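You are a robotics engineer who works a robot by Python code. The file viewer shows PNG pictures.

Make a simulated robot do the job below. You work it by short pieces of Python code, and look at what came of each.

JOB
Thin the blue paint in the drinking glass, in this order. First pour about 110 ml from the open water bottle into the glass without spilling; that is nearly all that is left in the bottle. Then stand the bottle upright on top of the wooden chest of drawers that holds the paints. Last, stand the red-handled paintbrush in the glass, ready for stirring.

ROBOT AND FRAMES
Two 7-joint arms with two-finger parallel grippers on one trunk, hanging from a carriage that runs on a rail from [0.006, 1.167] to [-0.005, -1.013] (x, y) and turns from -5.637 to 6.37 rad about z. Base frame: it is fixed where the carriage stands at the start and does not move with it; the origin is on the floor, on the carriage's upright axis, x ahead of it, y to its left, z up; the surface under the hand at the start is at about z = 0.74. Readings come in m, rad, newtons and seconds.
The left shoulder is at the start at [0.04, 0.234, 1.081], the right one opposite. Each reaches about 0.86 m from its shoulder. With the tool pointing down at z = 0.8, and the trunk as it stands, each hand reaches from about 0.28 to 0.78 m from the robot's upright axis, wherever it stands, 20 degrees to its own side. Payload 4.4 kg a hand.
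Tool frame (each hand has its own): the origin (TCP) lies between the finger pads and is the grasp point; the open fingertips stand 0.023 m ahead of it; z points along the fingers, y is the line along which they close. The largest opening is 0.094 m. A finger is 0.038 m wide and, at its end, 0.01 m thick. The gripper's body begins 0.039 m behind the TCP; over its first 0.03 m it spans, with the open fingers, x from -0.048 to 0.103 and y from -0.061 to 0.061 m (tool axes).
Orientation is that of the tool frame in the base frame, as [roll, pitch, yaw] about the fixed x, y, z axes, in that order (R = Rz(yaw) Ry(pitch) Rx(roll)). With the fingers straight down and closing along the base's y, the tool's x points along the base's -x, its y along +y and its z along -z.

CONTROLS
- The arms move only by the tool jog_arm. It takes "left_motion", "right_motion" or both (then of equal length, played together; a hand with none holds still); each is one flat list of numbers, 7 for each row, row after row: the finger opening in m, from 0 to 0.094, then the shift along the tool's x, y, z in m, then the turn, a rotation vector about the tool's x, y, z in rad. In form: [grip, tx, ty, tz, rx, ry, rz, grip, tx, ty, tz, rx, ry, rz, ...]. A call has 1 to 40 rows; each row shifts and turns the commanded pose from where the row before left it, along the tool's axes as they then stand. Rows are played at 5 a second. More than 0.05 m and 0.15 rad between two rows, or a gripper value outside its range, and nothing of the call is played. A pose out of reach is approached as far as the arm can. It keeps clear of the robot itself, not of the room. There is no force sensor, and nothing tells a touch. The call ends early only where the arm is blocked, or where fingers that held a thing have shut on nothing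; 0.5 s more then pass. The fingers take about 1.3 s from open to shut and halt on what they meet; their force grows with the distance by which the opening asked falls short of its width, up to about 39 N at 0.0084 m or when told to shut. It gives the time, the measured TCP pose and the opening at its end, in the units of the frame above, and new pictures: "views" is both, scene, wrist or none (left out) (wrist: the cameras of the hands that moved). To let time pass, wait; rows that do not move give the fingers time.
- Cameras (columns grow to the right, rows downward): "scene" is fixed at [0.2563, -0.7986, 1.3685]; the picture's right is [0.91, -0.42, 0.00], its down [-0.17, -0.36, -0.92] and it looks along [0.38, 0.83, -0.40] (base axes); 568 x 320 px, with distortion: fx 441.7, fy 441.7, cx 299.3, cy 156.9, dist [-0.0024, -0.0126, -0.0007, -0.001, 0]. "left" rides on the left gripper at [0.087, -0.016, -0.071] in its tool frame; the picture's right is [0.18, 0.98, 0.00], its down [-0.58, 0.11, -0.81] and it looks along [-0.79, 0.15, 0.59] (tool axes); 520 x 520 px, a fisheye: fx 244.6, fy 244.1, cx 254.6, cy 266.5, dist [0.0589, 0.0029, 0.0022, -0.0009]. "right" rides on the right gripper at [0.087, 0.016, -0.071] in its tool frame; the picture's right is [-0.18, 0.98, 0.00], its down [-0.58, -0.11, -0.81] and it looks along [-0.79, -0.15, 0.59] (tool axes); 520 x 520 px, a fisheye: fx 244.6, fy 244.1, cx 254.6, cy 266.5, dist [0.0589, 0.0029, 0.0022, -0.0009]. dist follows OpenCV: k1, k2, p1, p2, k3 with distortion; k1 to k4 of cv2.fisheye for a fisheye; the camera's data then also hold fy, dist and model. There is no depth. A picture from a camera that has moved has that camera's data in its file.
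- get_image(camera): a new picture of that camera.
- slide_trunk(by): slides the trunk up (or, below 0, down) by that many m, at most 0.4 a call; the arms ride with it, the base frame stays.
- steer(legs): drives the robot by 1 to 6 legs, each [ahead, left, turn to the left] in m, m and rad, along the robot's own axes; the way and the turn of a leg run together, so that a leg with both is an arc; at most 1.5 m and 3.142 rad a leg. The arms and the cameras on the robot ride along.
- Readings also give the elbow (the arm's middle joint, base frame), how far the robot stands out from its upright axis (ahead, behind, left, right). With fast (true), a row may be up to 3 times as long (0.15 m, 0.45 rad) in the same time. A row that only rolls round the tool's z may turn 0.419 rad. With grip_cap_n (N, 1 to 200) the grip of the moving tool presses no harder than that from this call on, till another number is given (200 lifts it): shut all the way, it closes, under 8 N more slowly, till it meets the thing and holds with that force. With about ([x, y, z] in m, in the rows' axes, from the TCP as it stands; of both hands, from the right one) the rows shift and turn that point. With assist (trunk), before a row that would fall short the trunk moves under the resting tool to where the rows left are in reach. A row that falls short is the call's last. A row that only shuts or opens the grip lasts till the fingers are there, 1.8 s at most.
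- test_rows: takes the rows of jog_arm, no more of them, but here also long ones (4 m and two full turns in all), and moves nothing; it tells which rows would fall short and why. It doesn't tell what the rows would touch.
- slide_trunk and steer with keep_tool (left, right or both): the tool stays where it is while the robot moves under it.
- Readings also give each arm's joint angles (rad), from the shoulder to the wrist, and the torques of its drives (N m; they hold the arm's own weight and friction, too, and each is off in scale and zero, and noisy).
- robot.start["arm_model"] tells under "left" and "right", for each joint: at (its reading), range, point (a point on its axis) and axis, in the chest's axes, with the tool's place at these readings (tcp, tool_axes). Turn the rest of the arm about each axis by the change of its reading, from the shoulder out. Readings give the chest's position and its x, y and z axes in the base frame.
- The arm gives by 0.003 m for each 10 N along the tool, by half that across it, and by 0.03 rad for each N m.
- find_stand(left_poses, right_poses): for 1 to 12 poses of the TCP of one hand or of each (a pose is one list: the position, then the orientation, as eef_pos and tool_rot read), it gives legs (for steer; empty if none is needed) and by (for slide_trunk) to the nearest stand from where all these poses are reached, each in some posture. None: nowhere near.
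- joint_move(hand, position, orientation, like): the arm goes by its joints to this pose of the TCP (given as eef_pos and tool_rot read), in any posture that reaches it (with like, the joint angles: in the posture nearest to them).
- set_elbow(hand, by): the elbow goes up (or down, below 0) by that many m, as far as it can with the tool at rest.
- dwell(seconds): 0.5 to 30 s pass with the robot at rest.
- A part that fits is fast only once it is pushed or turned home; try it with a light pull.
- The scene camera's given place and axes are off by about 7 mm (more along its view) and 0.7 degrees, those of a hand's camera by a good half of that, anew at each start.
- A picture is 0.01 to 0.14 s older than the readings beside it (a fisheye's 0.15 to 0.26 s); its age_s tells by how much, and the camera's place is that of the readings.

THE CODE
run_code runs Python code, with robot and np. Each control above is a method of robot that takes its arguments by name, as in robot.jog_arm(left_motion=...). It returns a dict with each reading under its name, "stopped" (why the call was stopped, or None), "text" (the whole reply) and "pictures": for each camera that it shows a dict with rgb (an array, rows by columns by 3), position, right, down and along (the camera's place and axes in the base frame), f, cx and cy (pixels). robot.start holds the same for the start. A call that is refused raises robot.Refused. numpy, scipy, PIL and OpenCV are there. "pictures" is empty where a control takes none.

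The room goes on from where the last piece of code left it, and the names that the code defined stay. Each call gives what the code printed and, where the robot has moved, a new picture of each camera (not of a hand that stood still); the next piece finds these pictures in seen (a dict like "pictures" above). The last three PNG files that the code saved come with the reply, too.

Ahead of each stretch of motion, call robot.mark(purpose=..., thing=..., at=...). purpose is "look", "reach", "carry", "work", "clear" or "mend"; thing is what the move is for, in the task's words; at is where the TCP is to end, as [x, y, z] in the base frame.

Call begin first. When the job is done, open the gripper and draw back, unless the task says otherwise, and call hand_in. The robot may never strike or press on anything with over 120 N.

Request:
begin()

```text
The code runs in /workdir/runs/start0.
clock: 0.0
left_eef_pos: [0.3534, 0.4566, 1.1872]
left_tool_rot: [3.14, 0.0, -3.141]
left_width: 0.0942
left_joint angles: [0.089, 2.077, 0.293, 1.864, 2.176, -1.754, 0.405]
left_joint torques: [7.76, 13.5, 8.37, -4.93, -0.22, 0.09, 0.09]
left_elbow: [0.0502, 0.5554, 1.2727]
right_eef_pos: [0.621, -0.0086, 1.2345]
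right_tool_rot: [-3.141, 0.002, -3.141]
right_width: 0.0939
right_joint angles: [2.056, -0.15, -1.496, 0.384, -1.375, 2.011, -2.545]
right_joint torques: [30.35, 3.26, 3.48, -0.43, -0.13, 0.04, 0.01]
right_elbow: [0.3614, -0.148, 1.251]
trunk travel left (down, up): [-0.218, 0.552]
robot x, y, heading: [-0.0003, -0.0011, 0.002]
stands out: [0.676, 0.094, 0.639, 0.3]
chest position: [-0.0005, -0.0, 1.0817]
chest axes: [[1.0, 0.0, 0.0], [0.0, 1.0, 0.0], [0.0, 0.0, 1.0]]
at 0 s; pictures: scene, right, left
```

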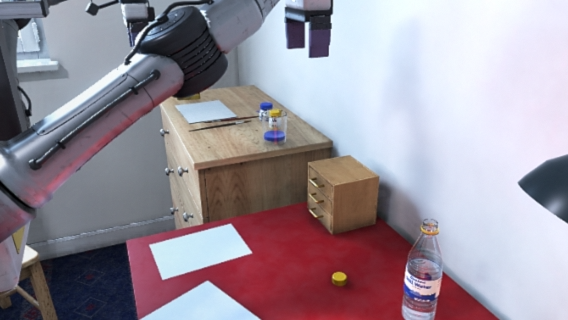

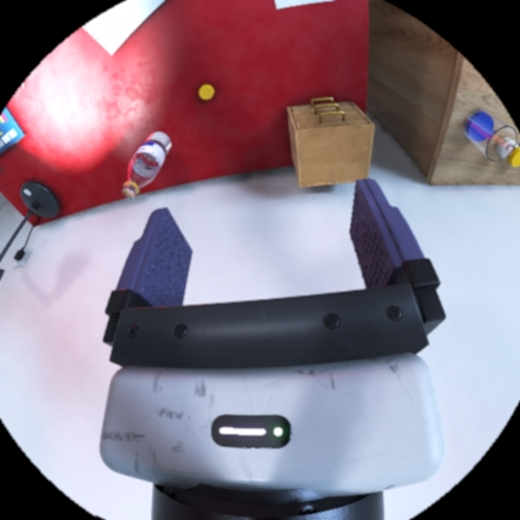

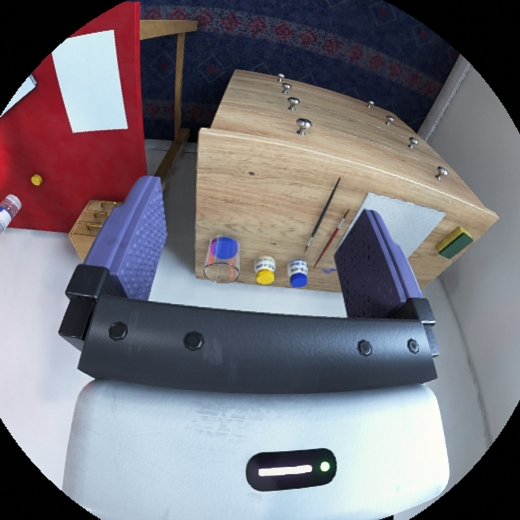

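```python
import cv2, json
from PIL import Image
s=robot.start
print(s.keys())
print(s['text'])
for k,p in s['pictures'].items():
    print(k,{a:(b if a!='rgb' else b.shape) for a,b in p.items()})
print(s['arm_model'])
def save(p,name,box=None,z=2):
    im=p['rgb'] if isinstance(p,dict) else p
    if box: im=im[box[1]:box[3],box[0]:box[2]]
    im=cv2.resize(im,None,fx=z,fy=z,interpolation=cv2.INTER_CUBIC)
    Image.fromarray(im).save(name)
P0=s['pictures']
save(P0['scene'],'s.png',z=3)
save(P0['left'],'l.png',(180,100,510,330),4)
save(P0['right'],'r.png',(0,0,520,260),3)
```

```text
dict_keys(['stopped', 'text', 'clock', 'left_eef_pos', 'left_tool_rot', 'left_width', 'left_joint angles', 'left_joint torques', 'left_elbow', 'right_eef_pos', 'right_tool_rot', 'right_width', 'right_joint angles', 'right_joint torques', 'right_elbow', 'trunk travel left (down, up)', 'robot x, y, heading', 'stands out', 'chest position', 'chest axes', 'pictures', 'arm_model'])
clock: 0.0
left_eef_pos: [0.3534, 0.4566, 1.1872]
left_tool_rot: [3.14, 0.0, -3.141]
left_width: 0.0942
left_joint angles: [0.089, 2.077, 0.293, 1.864, 2.176, -1.754, 0.405]
left_joint torques: [7.76, 13.5, 8.37, -4.93, -0.22, 0.09, 0.09]
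left_elbow: [0.0502, 0.5554, 1.2727]
right_eef_pos: [0.621, -0.0086, 1.2345]
right_tool_rot: [-3.141, 0.002, -3.141]
right_width: 0.0939
right_joint angles: [2.056, -0.15, -1.496, 0.384, -1.375, 2.011, -2.545]
right_joint torques: [30.35, 3.26, 3.48, -0.43, -0.13, 0.04, 0.01]
right_elbow: [0.3614, -0.148, 1.251]
trunk travel left (down, up): [-0.218, 0.552]
robot x, y, heading: [-0.0003, -0.0011, 0.002]
stands out: [0.676, 0.094, 0.639, 0.3]
chest position: [-0.0005, -0.0, 1.0817]
chest axes: [[1.0, 0.0, 0.0], [0.0, 1.0, 0.0], [0.0, 0.0, 1.0]]
scene {'position': array([ 0.2563, -0.7986,  1.3685]), 'right': array([ 0.9081, -0.4189,  0.    ]), 'down': array([-0.1669, -0.3619, -0.9172]), 'along': array([ 0.3842,  0.8328, -0.3985]), 'f': 441.7, 'cx': 299.3, 'cy': 156.9, 'fy': 441.7, 'dist': array([-0.0024, -0.0126, -0.0007, -0.001 ,  0.    ]), 'model': 'radial', 'age_s': 0.026, 'rgb': (320, 568, 3)}
right {'position': array([0.5326, 0.008 , 1.3066]), 'right': array([ 1.845e-01,  9.828e-01, -3.000e-04]), 'down': array([ 0.5826, -0.1092,  0.8054]), 'along': array([ 0.7915, -0.1488, -0.5928]), 'f': 244.6, 'cx': 254.6, 'cy': 266.5, 'fy': 244.1, 'dist': array([ 0.0589,  0.0029,  0.0022, -0.0009]), 'model': 'fisheye', 'age_s': 0.242, 'rgb': (520, 520, 3)}
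left {'position': array([0.2674, 0.4393, 1.2583]), 'right': array([-1.856e-01,  9.826e-01,  3.000e-04]), 'down': array([0.5811, 0.1096, 0.8064]), 'along': array([ 0.7923,  0.1499, -0.5914]), 'f': 244.6, 'cx': 254.6, 'cy': 266.5, 'fy': 244.1, 'dist': array([ 0.0589,  0.0029,  0.0022, -0.0009]), 'model': 'fisheye', 'age_s': 0.178, 'rgb': (520, 520, 3)}
{'left': {'at': [0.08901, 2.07624, 0.29322, 1.86471, 2.1759, -1.75475, 0.40492], 'range': [[-1.15192, 2.96706], [-0.40143, 2.56563], [-2.56563, 2.56563], [0.03491, 2.51327], [-2.86234, 2.86234], [-2.00713, 2.00713], [-3.00197, 3.00197]], 'point': [[0.04, 0.1614, 0.0], [0.04, 0.2343, 0.0], [0.0352, 0.3326, 0.0542], [0.053, 0.5576, 0.1912], [0.1543, 0.5422, 0.2277], [0.3543, 0.4565, 0.2682], [0.3543, 0.4565, 0.2132]], 'axis': [[0.0, -1.0, 0.0], [0.996, 0.0, 0.0889], [0.0431, -0.8749, -0.4823], [0.3623, 0.4636, -0.8086], [-0.9036, 0.3873, -0.1828], [-0.394, -0.9191, 0.0], [0.0, -0.0001, 1.0]], 'slides': [False, False, False, False, False, False, False], 'tcp': [0.3543, 0.4565, 0.1062], 'tool_axes': [[-1.0, 0.0, 0.0], [0.0, 1.0, 0.0001], [0.0, 0.0001, -1.0]]}, 'right': {'at': [2.05565, -0.15062, -1.49557, 0.38415, -1.37567, 2.00992, -2.54452], 'range': [[-1.15192, 2.96706], [-0.40143, 2.56563], [-2.56563, 2.56563], [0.03491, 2.51327], [-2.86234, 2.86234], [-2.00713, 2.00713], [-3.00197, 3.00197]], 'point': [[0.04, -0.1614, 0.0], [0.04, -0.2344, 0.0], [0.1383, -0.2175, 0.0518], [0.3623, -0.1473, 0.1725], [0.4554, -0.1212, 0.2224], [0.621, -0.0086, 0.3167], [0.6211, -0.0086, 0.2617]], 'axis': [[0.0, -1.0, 0.0], [0.4661, 0.0, -0.8847], [0.8747, 0.1501, 0.4608], [-0.4548, -0.0744, 0.8875], [0.7482, 0.5086, 0.426], [-0.5621, 0.8271, -0.0002], [0.0009, 0.0004, -1.0]], 'slides': [False, False, False, False, False, False, False], 'tcp':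 [0.6211, -0.0086, 0.1547], 'tool_axes': [[-1.0, 0.0001, -0.0009], [0.0001, 1.0, 0.0004], [0.0009, 0.0004, -1.0]]}}
at 0 s; pictures: s.png, l.png, r.png
```

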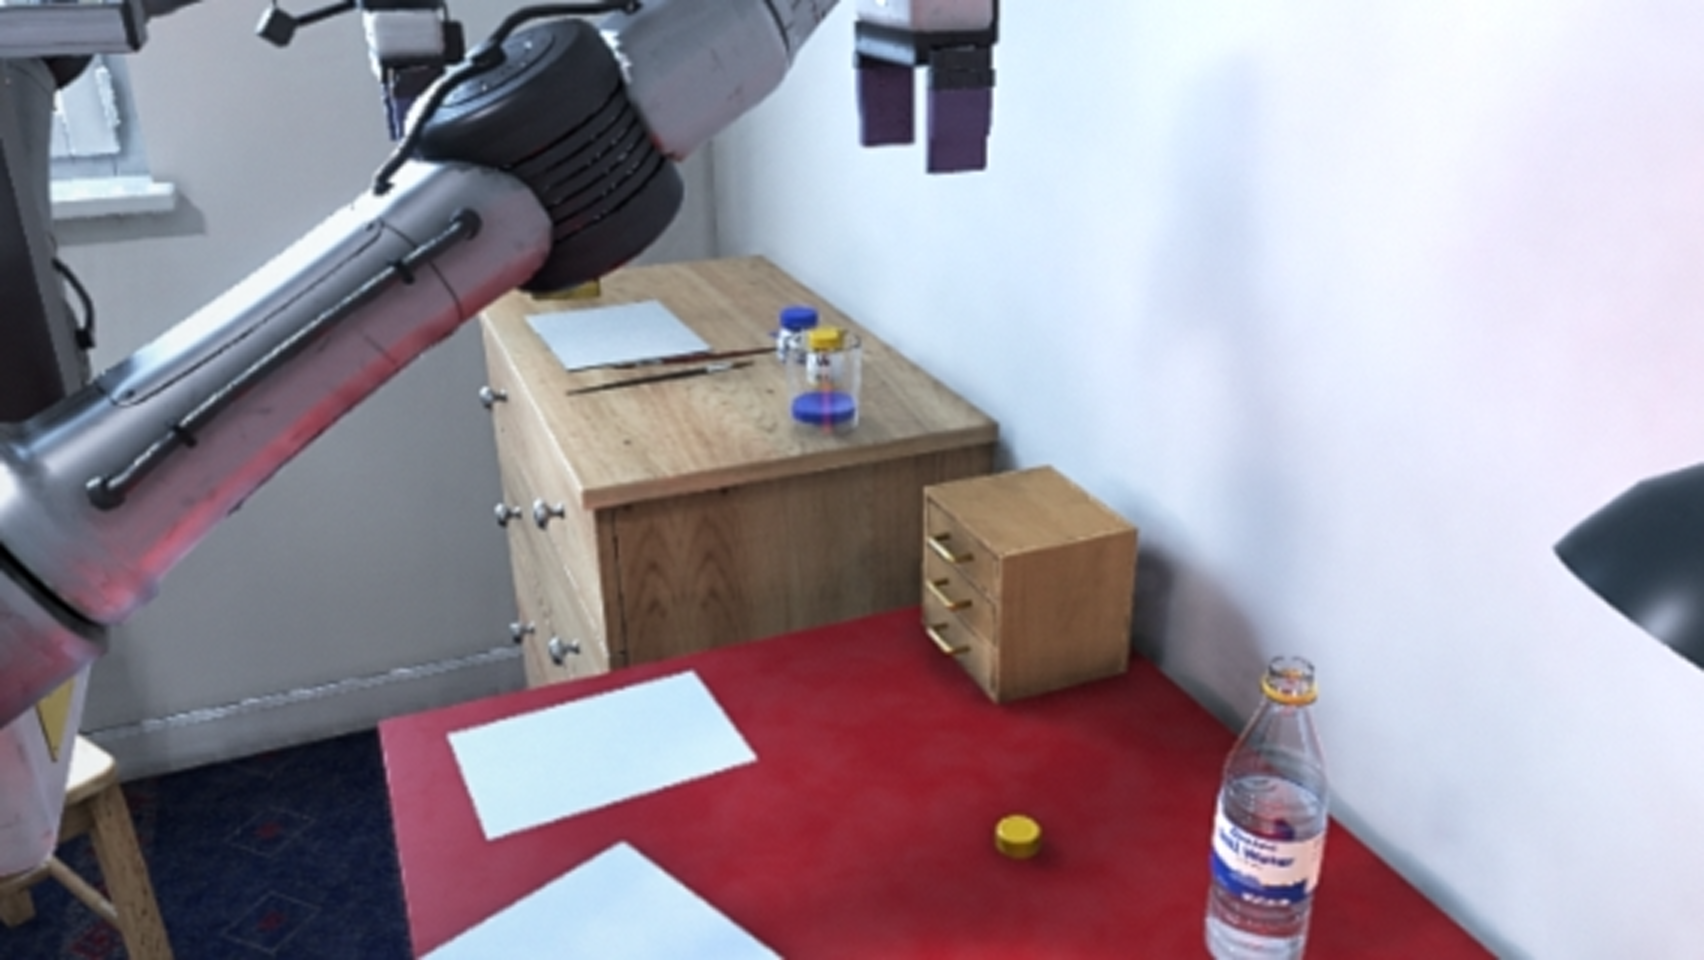

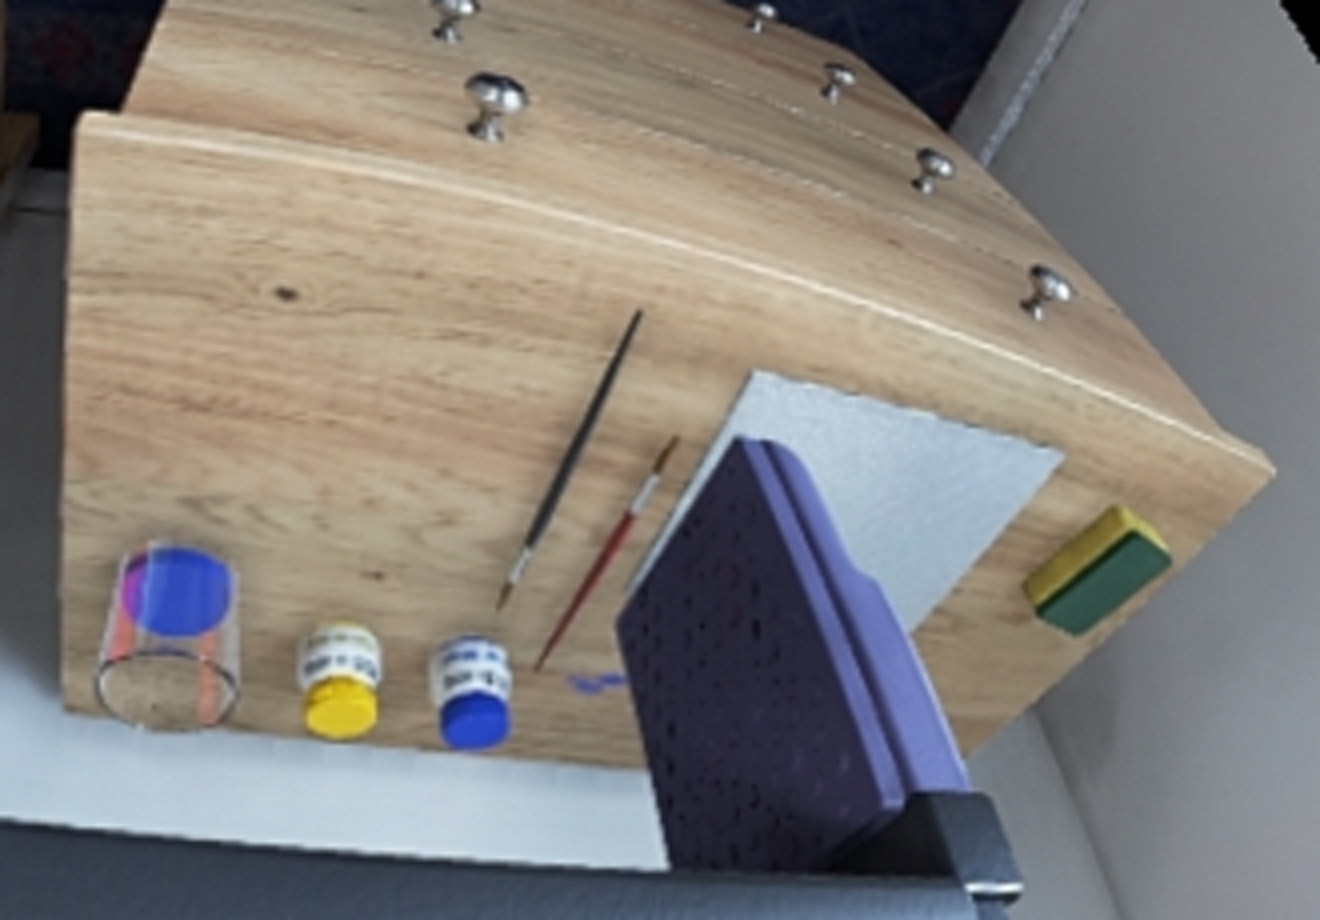

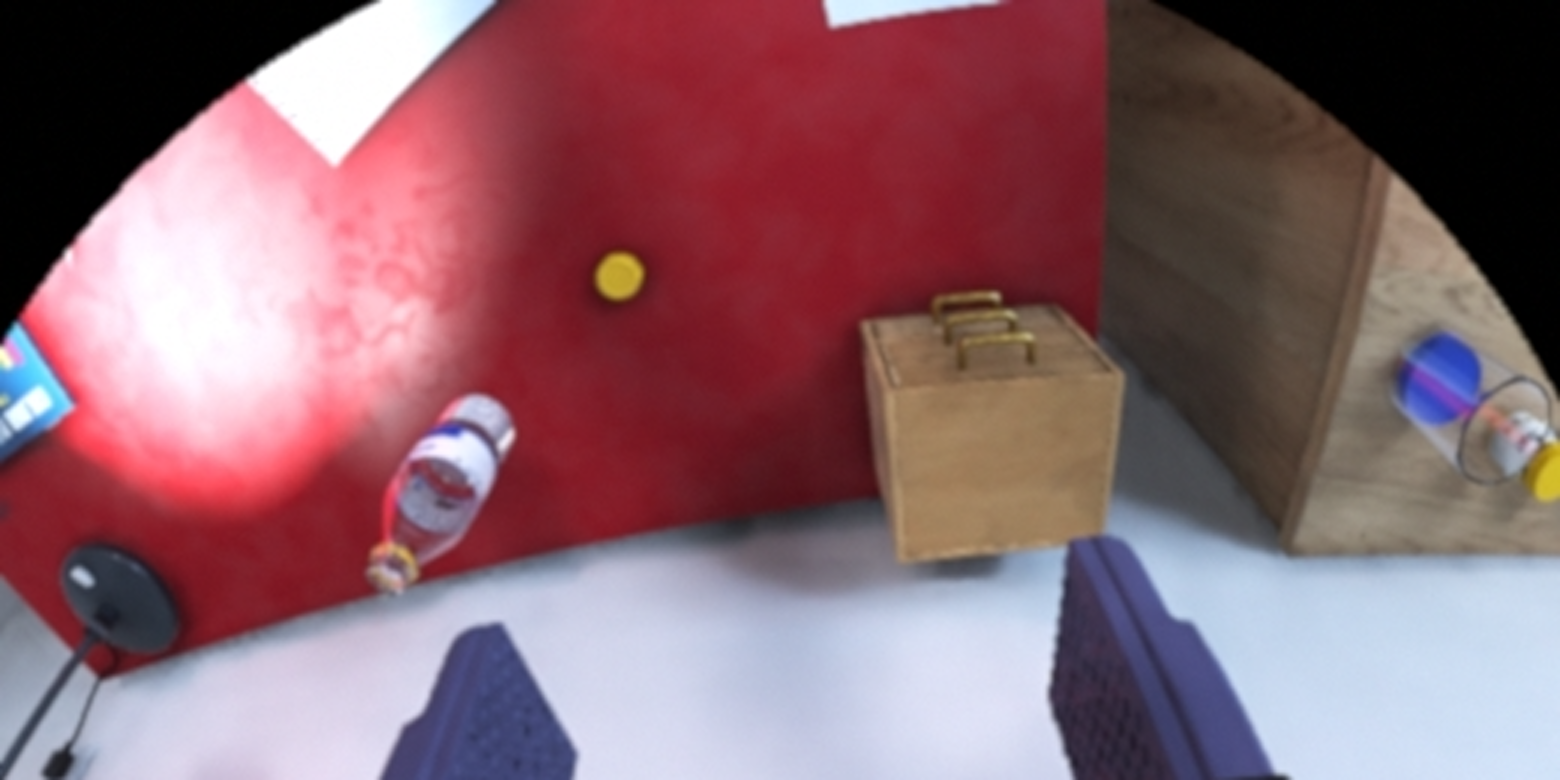

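```python
from scipy.spatial.transform import Rotation as Rot, Slerp
from scipy.optimize import least_squares
np.set_printoptions(precision=4,suppress=True,linewidth=160)
def KD(p):
    return np.array([[p['f'],0,p['cx']],[0,p.get('fy',p['f']),p['cy']],[0,0,1.]]),np.array(p['dist'],float)
def camR(p): return np.stack([p['right'],p['down'],p['along']],1)
def ray(p,uv):
    K,D=KD(p)
    if p['model']=='fisheye':
        x=(uv[0]-p['cx'])/K[0,0]; y=(uv[1]-p['cy'])/K[1,1]; td=np.hypot(x,y); t=td
        for i in range(20):
            t=td/(1+D[0]*t**2+D[1]*t**4+D[2]*t**6+D[3]*t**8)
        d=np.array([np.sin(t)*x/max(td,1e-9),np.sin(t)*y/max(td,1e-9),np.cos(t)])
    else:
        q=cv2.undistortPoints(np.array([[uv]],float),K,D)[0,0]; d=np.array([q[0],q[1],1.])
    d=camR(p)@d
    return np.array(p['position']),d/np.linalg.norm(d)
def proj(p,X):
    X=np.atleast_2d(np.array(X,float)); K,D=KD(p)
    c=(X-p['position'])@camR(p)
    if p['model']=='fisheye':
        r=np.hypot(c[:,0],c[:,1]); t=np.arctan2(r,c[:,2]); td=t*(1+D[0]*t**2+D[1]*t**4+D[2]*t**6+D[3]*t**8)
        r=np.maximum(r,1e-9)
        return np.stack([K[0,0]*td*c[:,0]/r+K[0,2],K[1,1]*td*c[:,1]/r+K[1,2]],1)
    return cv2.projectPoints(c,np.zeros(3),np.zeros(3),K,D)[0][:,0]
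def tri(*obs):
    A=np.zeros((3,3));b=np.zeros(3);rs=[ray(p,uv) for p,uv in obs]
    for o,d in rs:
        M=np.eye(3)-np.outer(d,d);A+=M;b+=M@o
    X=np.linalg.solve(A,b)
    return X,np.array([np.linalg.norm(np.cross(X-o,d)) for o,d in rs])
def onz(p,uv,z):
    o,d=ray(p,uv); return o+d*(z-o[2])/d[2]
def U(x,y,z,ox=0,oy=0): return (ox+(x+.5)/z-.5,oy+(y+.5)/z-.5)
S,L,R_=P0['scene'],P0['left'],P0['right']
s3=lambda x,y:(S,U(x,y,3)); l4=lambda x,y:(L,U(x,y,4,180,100)); r3=lambda x,y:(R_,U(x,y,3))
print('cap',tri(s3(1018,829),r3(619,278),(L,(36.5,180))))
print('mouth',tri(s3(1291,667),r3(388,575)))
print('chest front corner',tri(s3(584,492),l4(80,128)))
print('chest back corner',tri(s3(997,424),l4(64,712),r3(1293,553)))
print('glass rim',tri(s3(825,340),l4(168,689),r3(1508,430)))
print('paint top',tri(s3(823,403),l4(178,592),r3(1443,380)))
print('red tip handle',tri(s3(775,349),l4(538,670)))
print('black handle end',tri(s3(568,393),l4(640,311)))
print('black bristle end',tri(s3(755,363),l4(499,610)))
print('blue cap',tri(s3(799,313),l4(474,724)))
print('yellow cap',tri(s3(825,333),l4(341,714),r3(1553,473)))
print('paper',tri(s3(567,370),l4(755,370)),tri(s3(526,317),l4(1064,453)))
print('mini corners',tri(s3(1002,557),r3(893,392)),tri(s3(1137,529),r3(900,561)),tri(s3(924,488),r3(1124,374)))
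print('mini bottom',tri(s3(998,704),r3(862,322)))
print('paper table',tri(s3(625,842),r3(337,166)),tri(s3(757,760),r3(830,28)))
def avg(cam,n=6):
    ps=[robot.get_image(camera=cam)['pictures'][cam] for i in range(n)]
    p=dict(ps[-1]); p['rgb']=np.mean([q['rgb'].astype(float) for q in ps],0).round().astype(np.uint8); return p
A0={c:avg(c) for c in ['scene','left','right']}
save(A0['scene'],'s.png',(380,205,470,320),9)
save(A0['scene'],'l.png',(180,90,310,160),10)
save(A0['right'],'r.png',(105,120,195,210),10)
```

```text
cap (array([ 0.6536, -0.1246,  0.7463]), array([0.0082, 0.009 , 0.0025]))
mouth (array([ 0.7461, -0.2797,  0.9423]), array([0.0082, 0.0082]))
chest front corner (array([0.4602, 0.3768, 0.8422]), array([0.0072, 0.0072]))
chest back corner (array([0.9035, 0.3783, 0.8451]), array([0.0119, 0.0053, 0.0153]))
glass rim (array([0.7314, 0.4502, 0.9388]), array([0.014 , 0.0009, 0.0136]))
paint top (array([0.7295, 0.4503, 0.8678]), array([0.0122, 0.0015, 0.0113]))
red tip handle (array([0.7829, 0.7111, 0.8482]), array([0.0031, 0.0031]))
black handle end (array([0.5039, 0.6594, 0.8413]), array([0.0081, 0.0081]))
black bristle end (array([0.7366, 0.6641, 0.8453]), array([0.003, 0.003]))
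blue cap (array([0.7938, 0.6596, 0.9015]), array([0.0037, 0.0037]))
yellow cap (array([0.7788, 0.5625, 0.9083]), array([0.0111, 0.0016, 0.0118]))
paper (array([0.5203, 0.7392, 0.8418]), array([0.0074, 0.0074])) (array([0.5174, 0.9997, 0.8358]), array([0.0089, 0.0089]))
mini corners (array([0.731 , 0.0491, 0.8676]), array([0.0093, 0.0093])) (array([0.8622, 0.0452, 0.8665]), array([0.0088, 0.0088])) (array([0.7296, 0.195 , 0.8713]), array([0.0097, 0.0097]))
mini bottom (array([0.7288, 0.0443, 0.7292]), array([0.0097, 0.0097]))
paper table (array([ 0.4382, -0.2016,  0.8834]), array([0.0714, 0.0714])) (array([0.5146, 0.051 , 0.735 ]), array([0.0079, 0.0079]))
at 0 s; pictures: s.png, l.png, r.png
```

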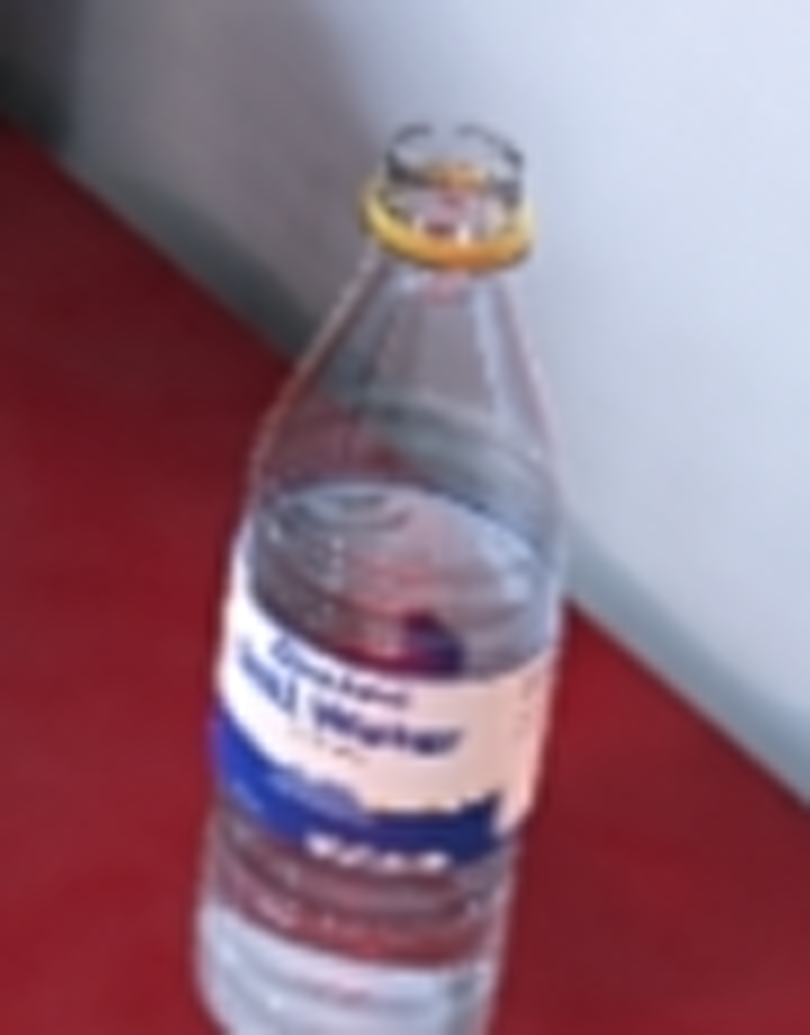

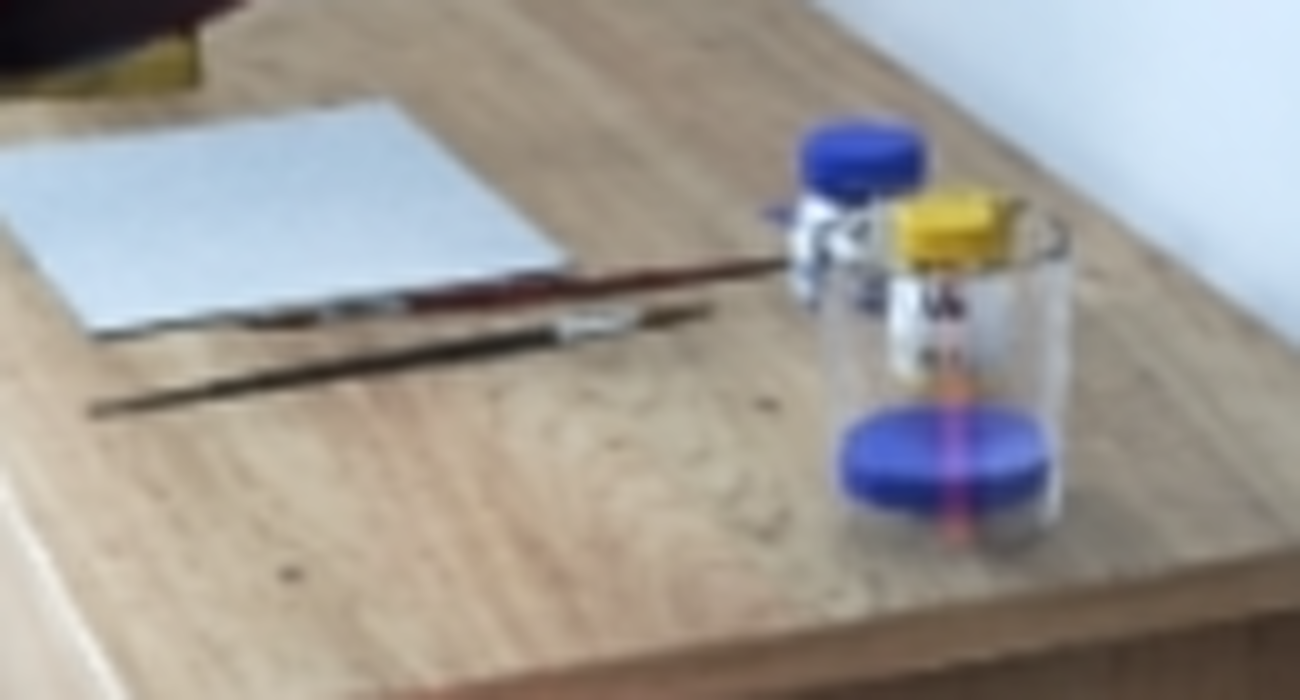

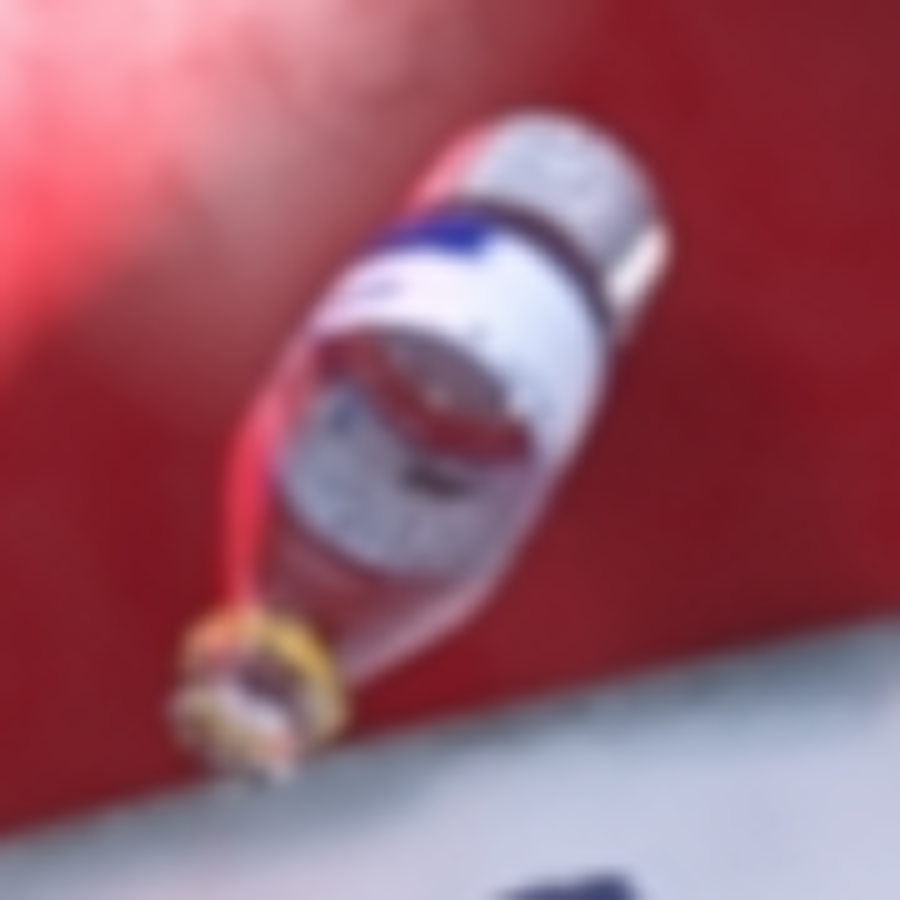

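```python
save(A0['scene'],'s.png',(120,130,400,300),6)
save(A0['left'],'l.png',(0,0,260,290),5)
save(A0['right'],'r.png',(260,0,520,200),6)
```

```text
at 0 s; pictures: s.png, l.png, r.png
```

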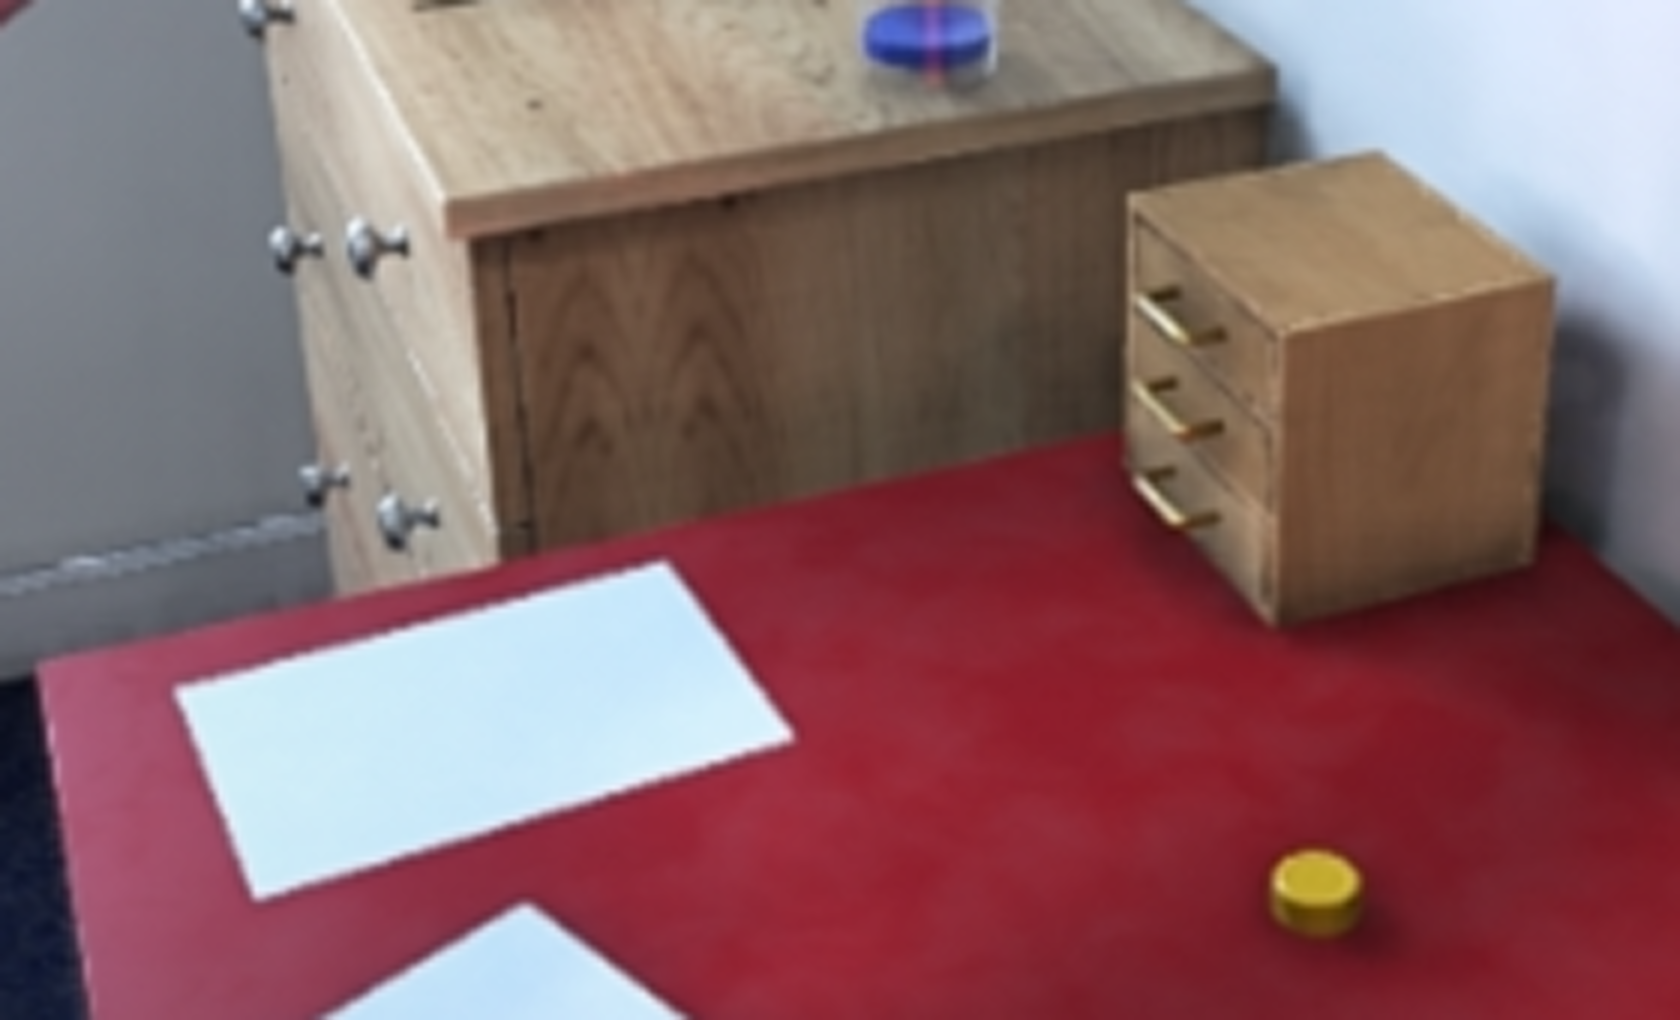

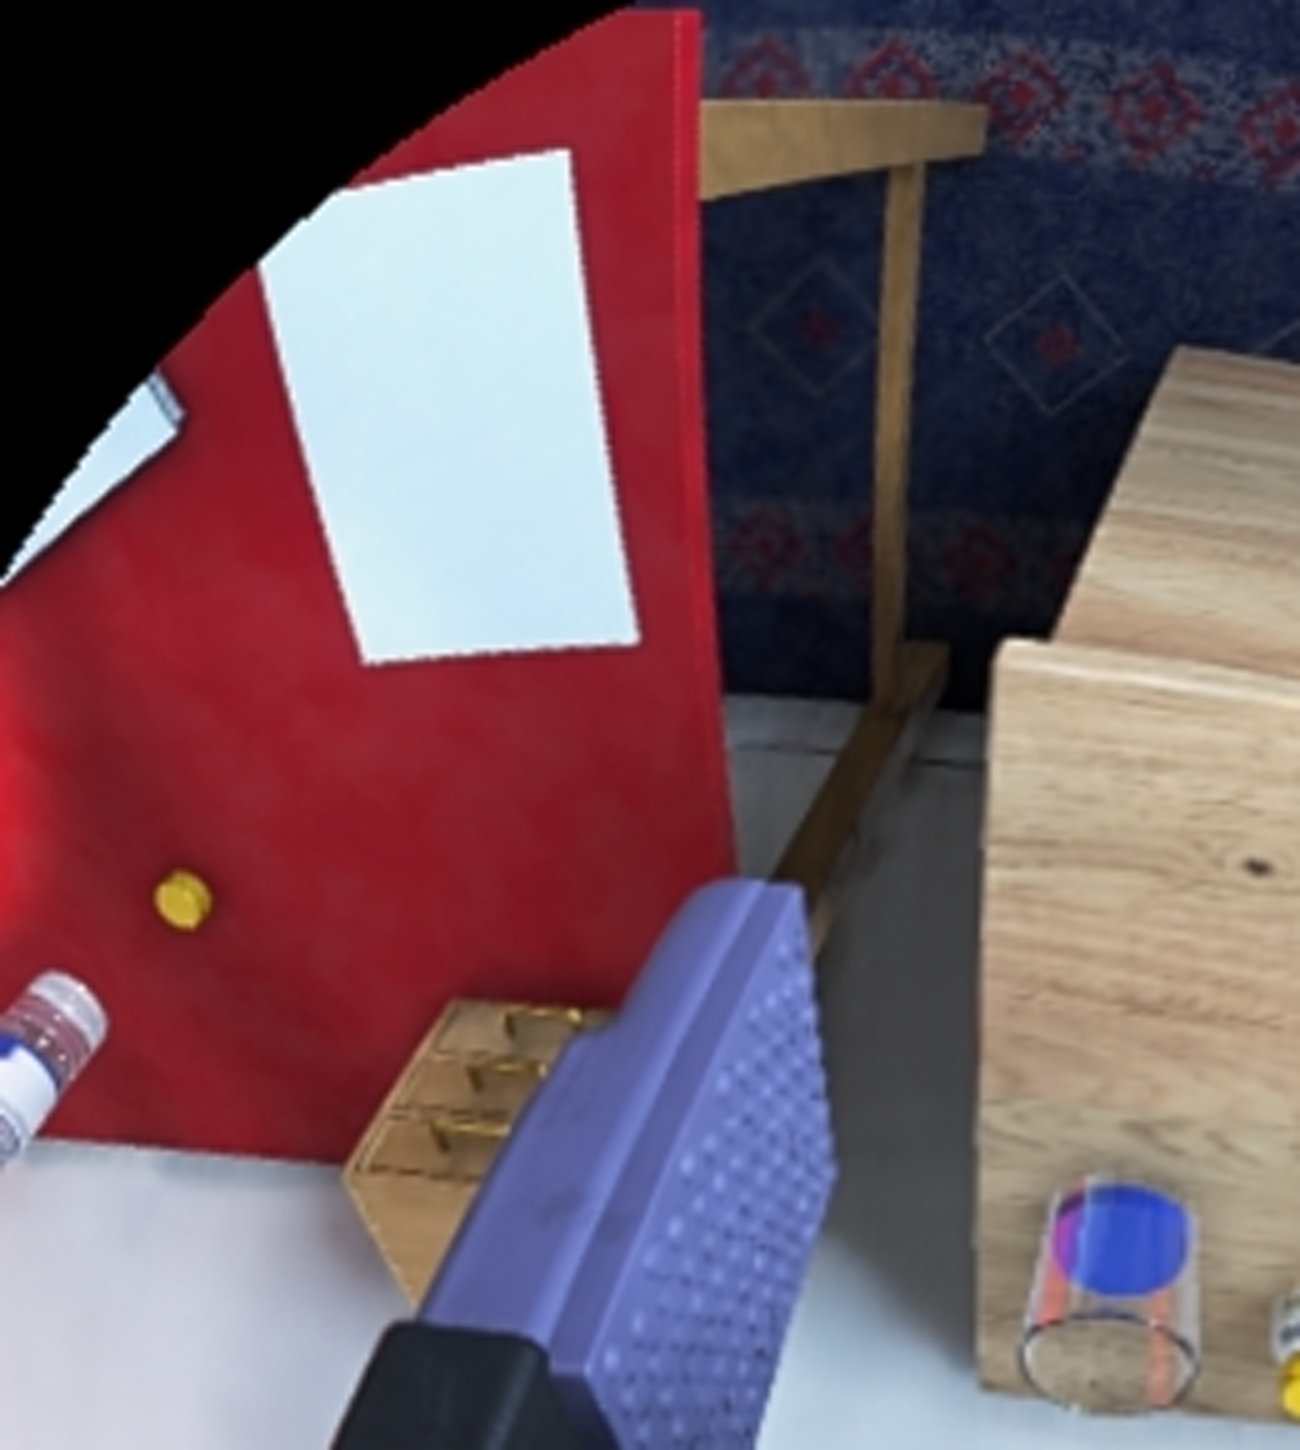

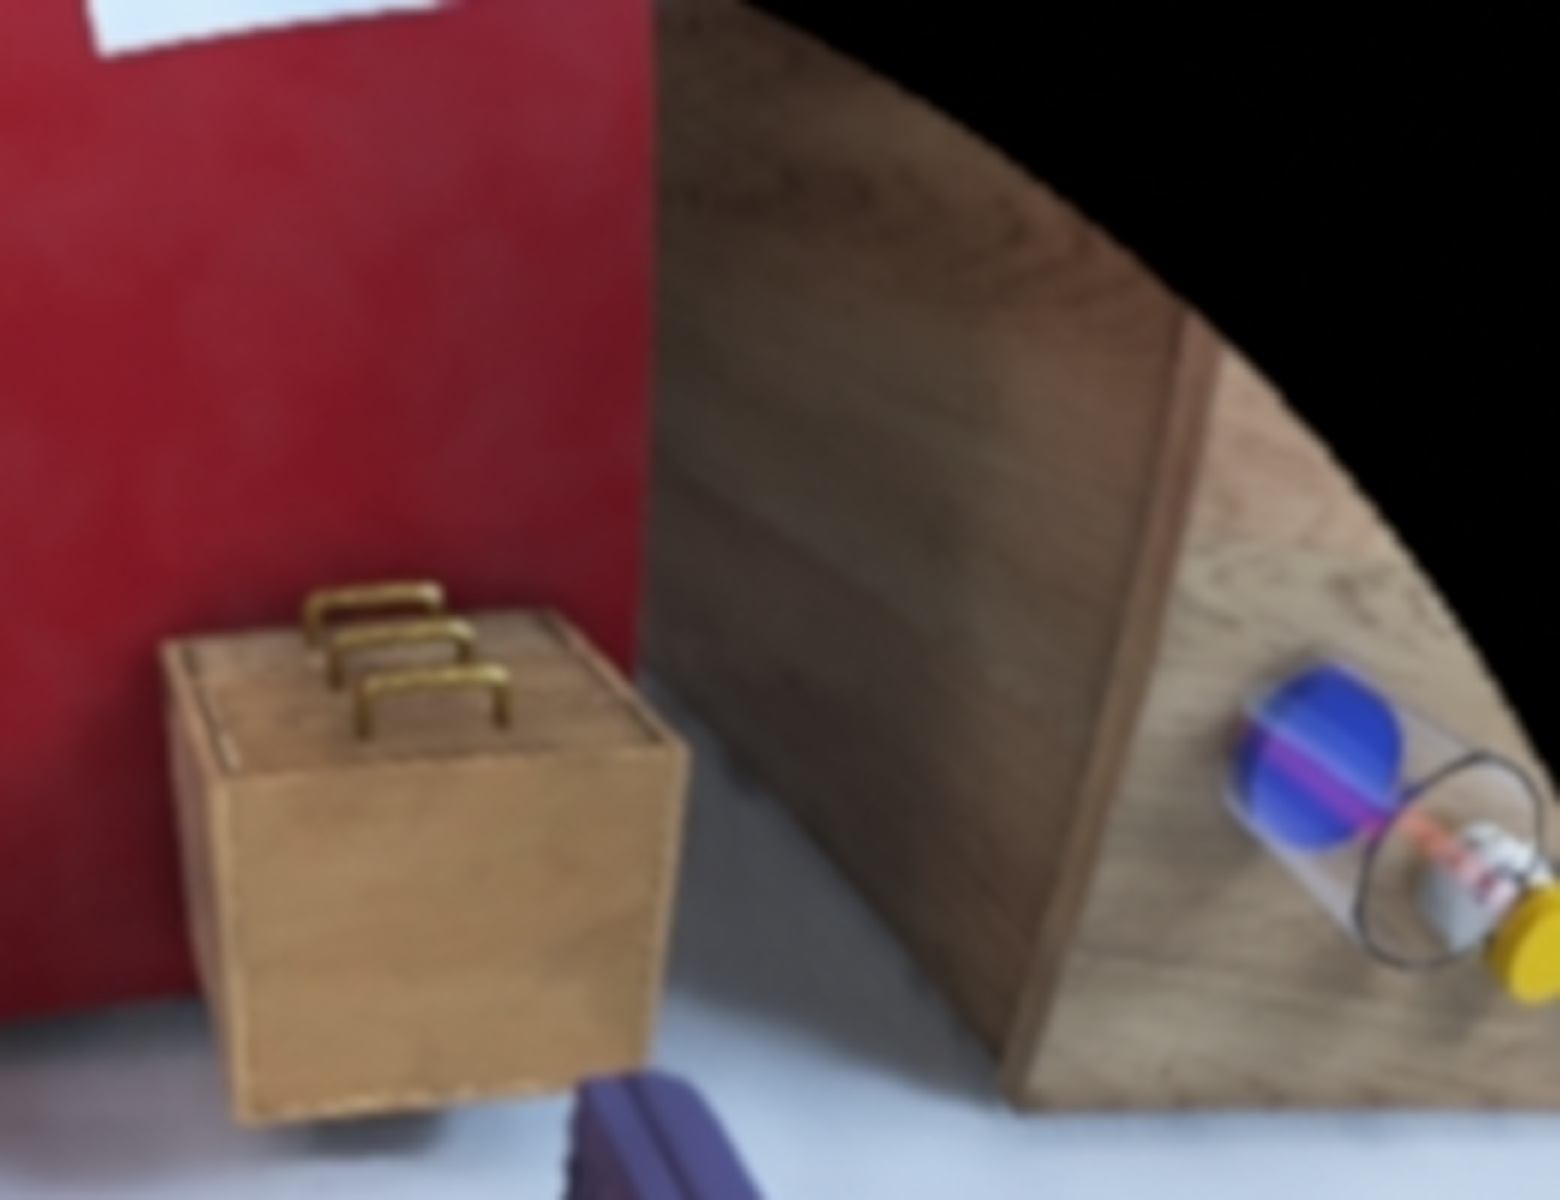

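```python
save(A0['scene'],'s2.png',(270,0,350,70),12)
save(A0['left'],'l2.png',(50,160,460,400),4)
save(A0['right'],'r2.png',(70,160,480,400),4)
```

```text
at 0 s; pictures: s2.png, l2.png, r2.png
```

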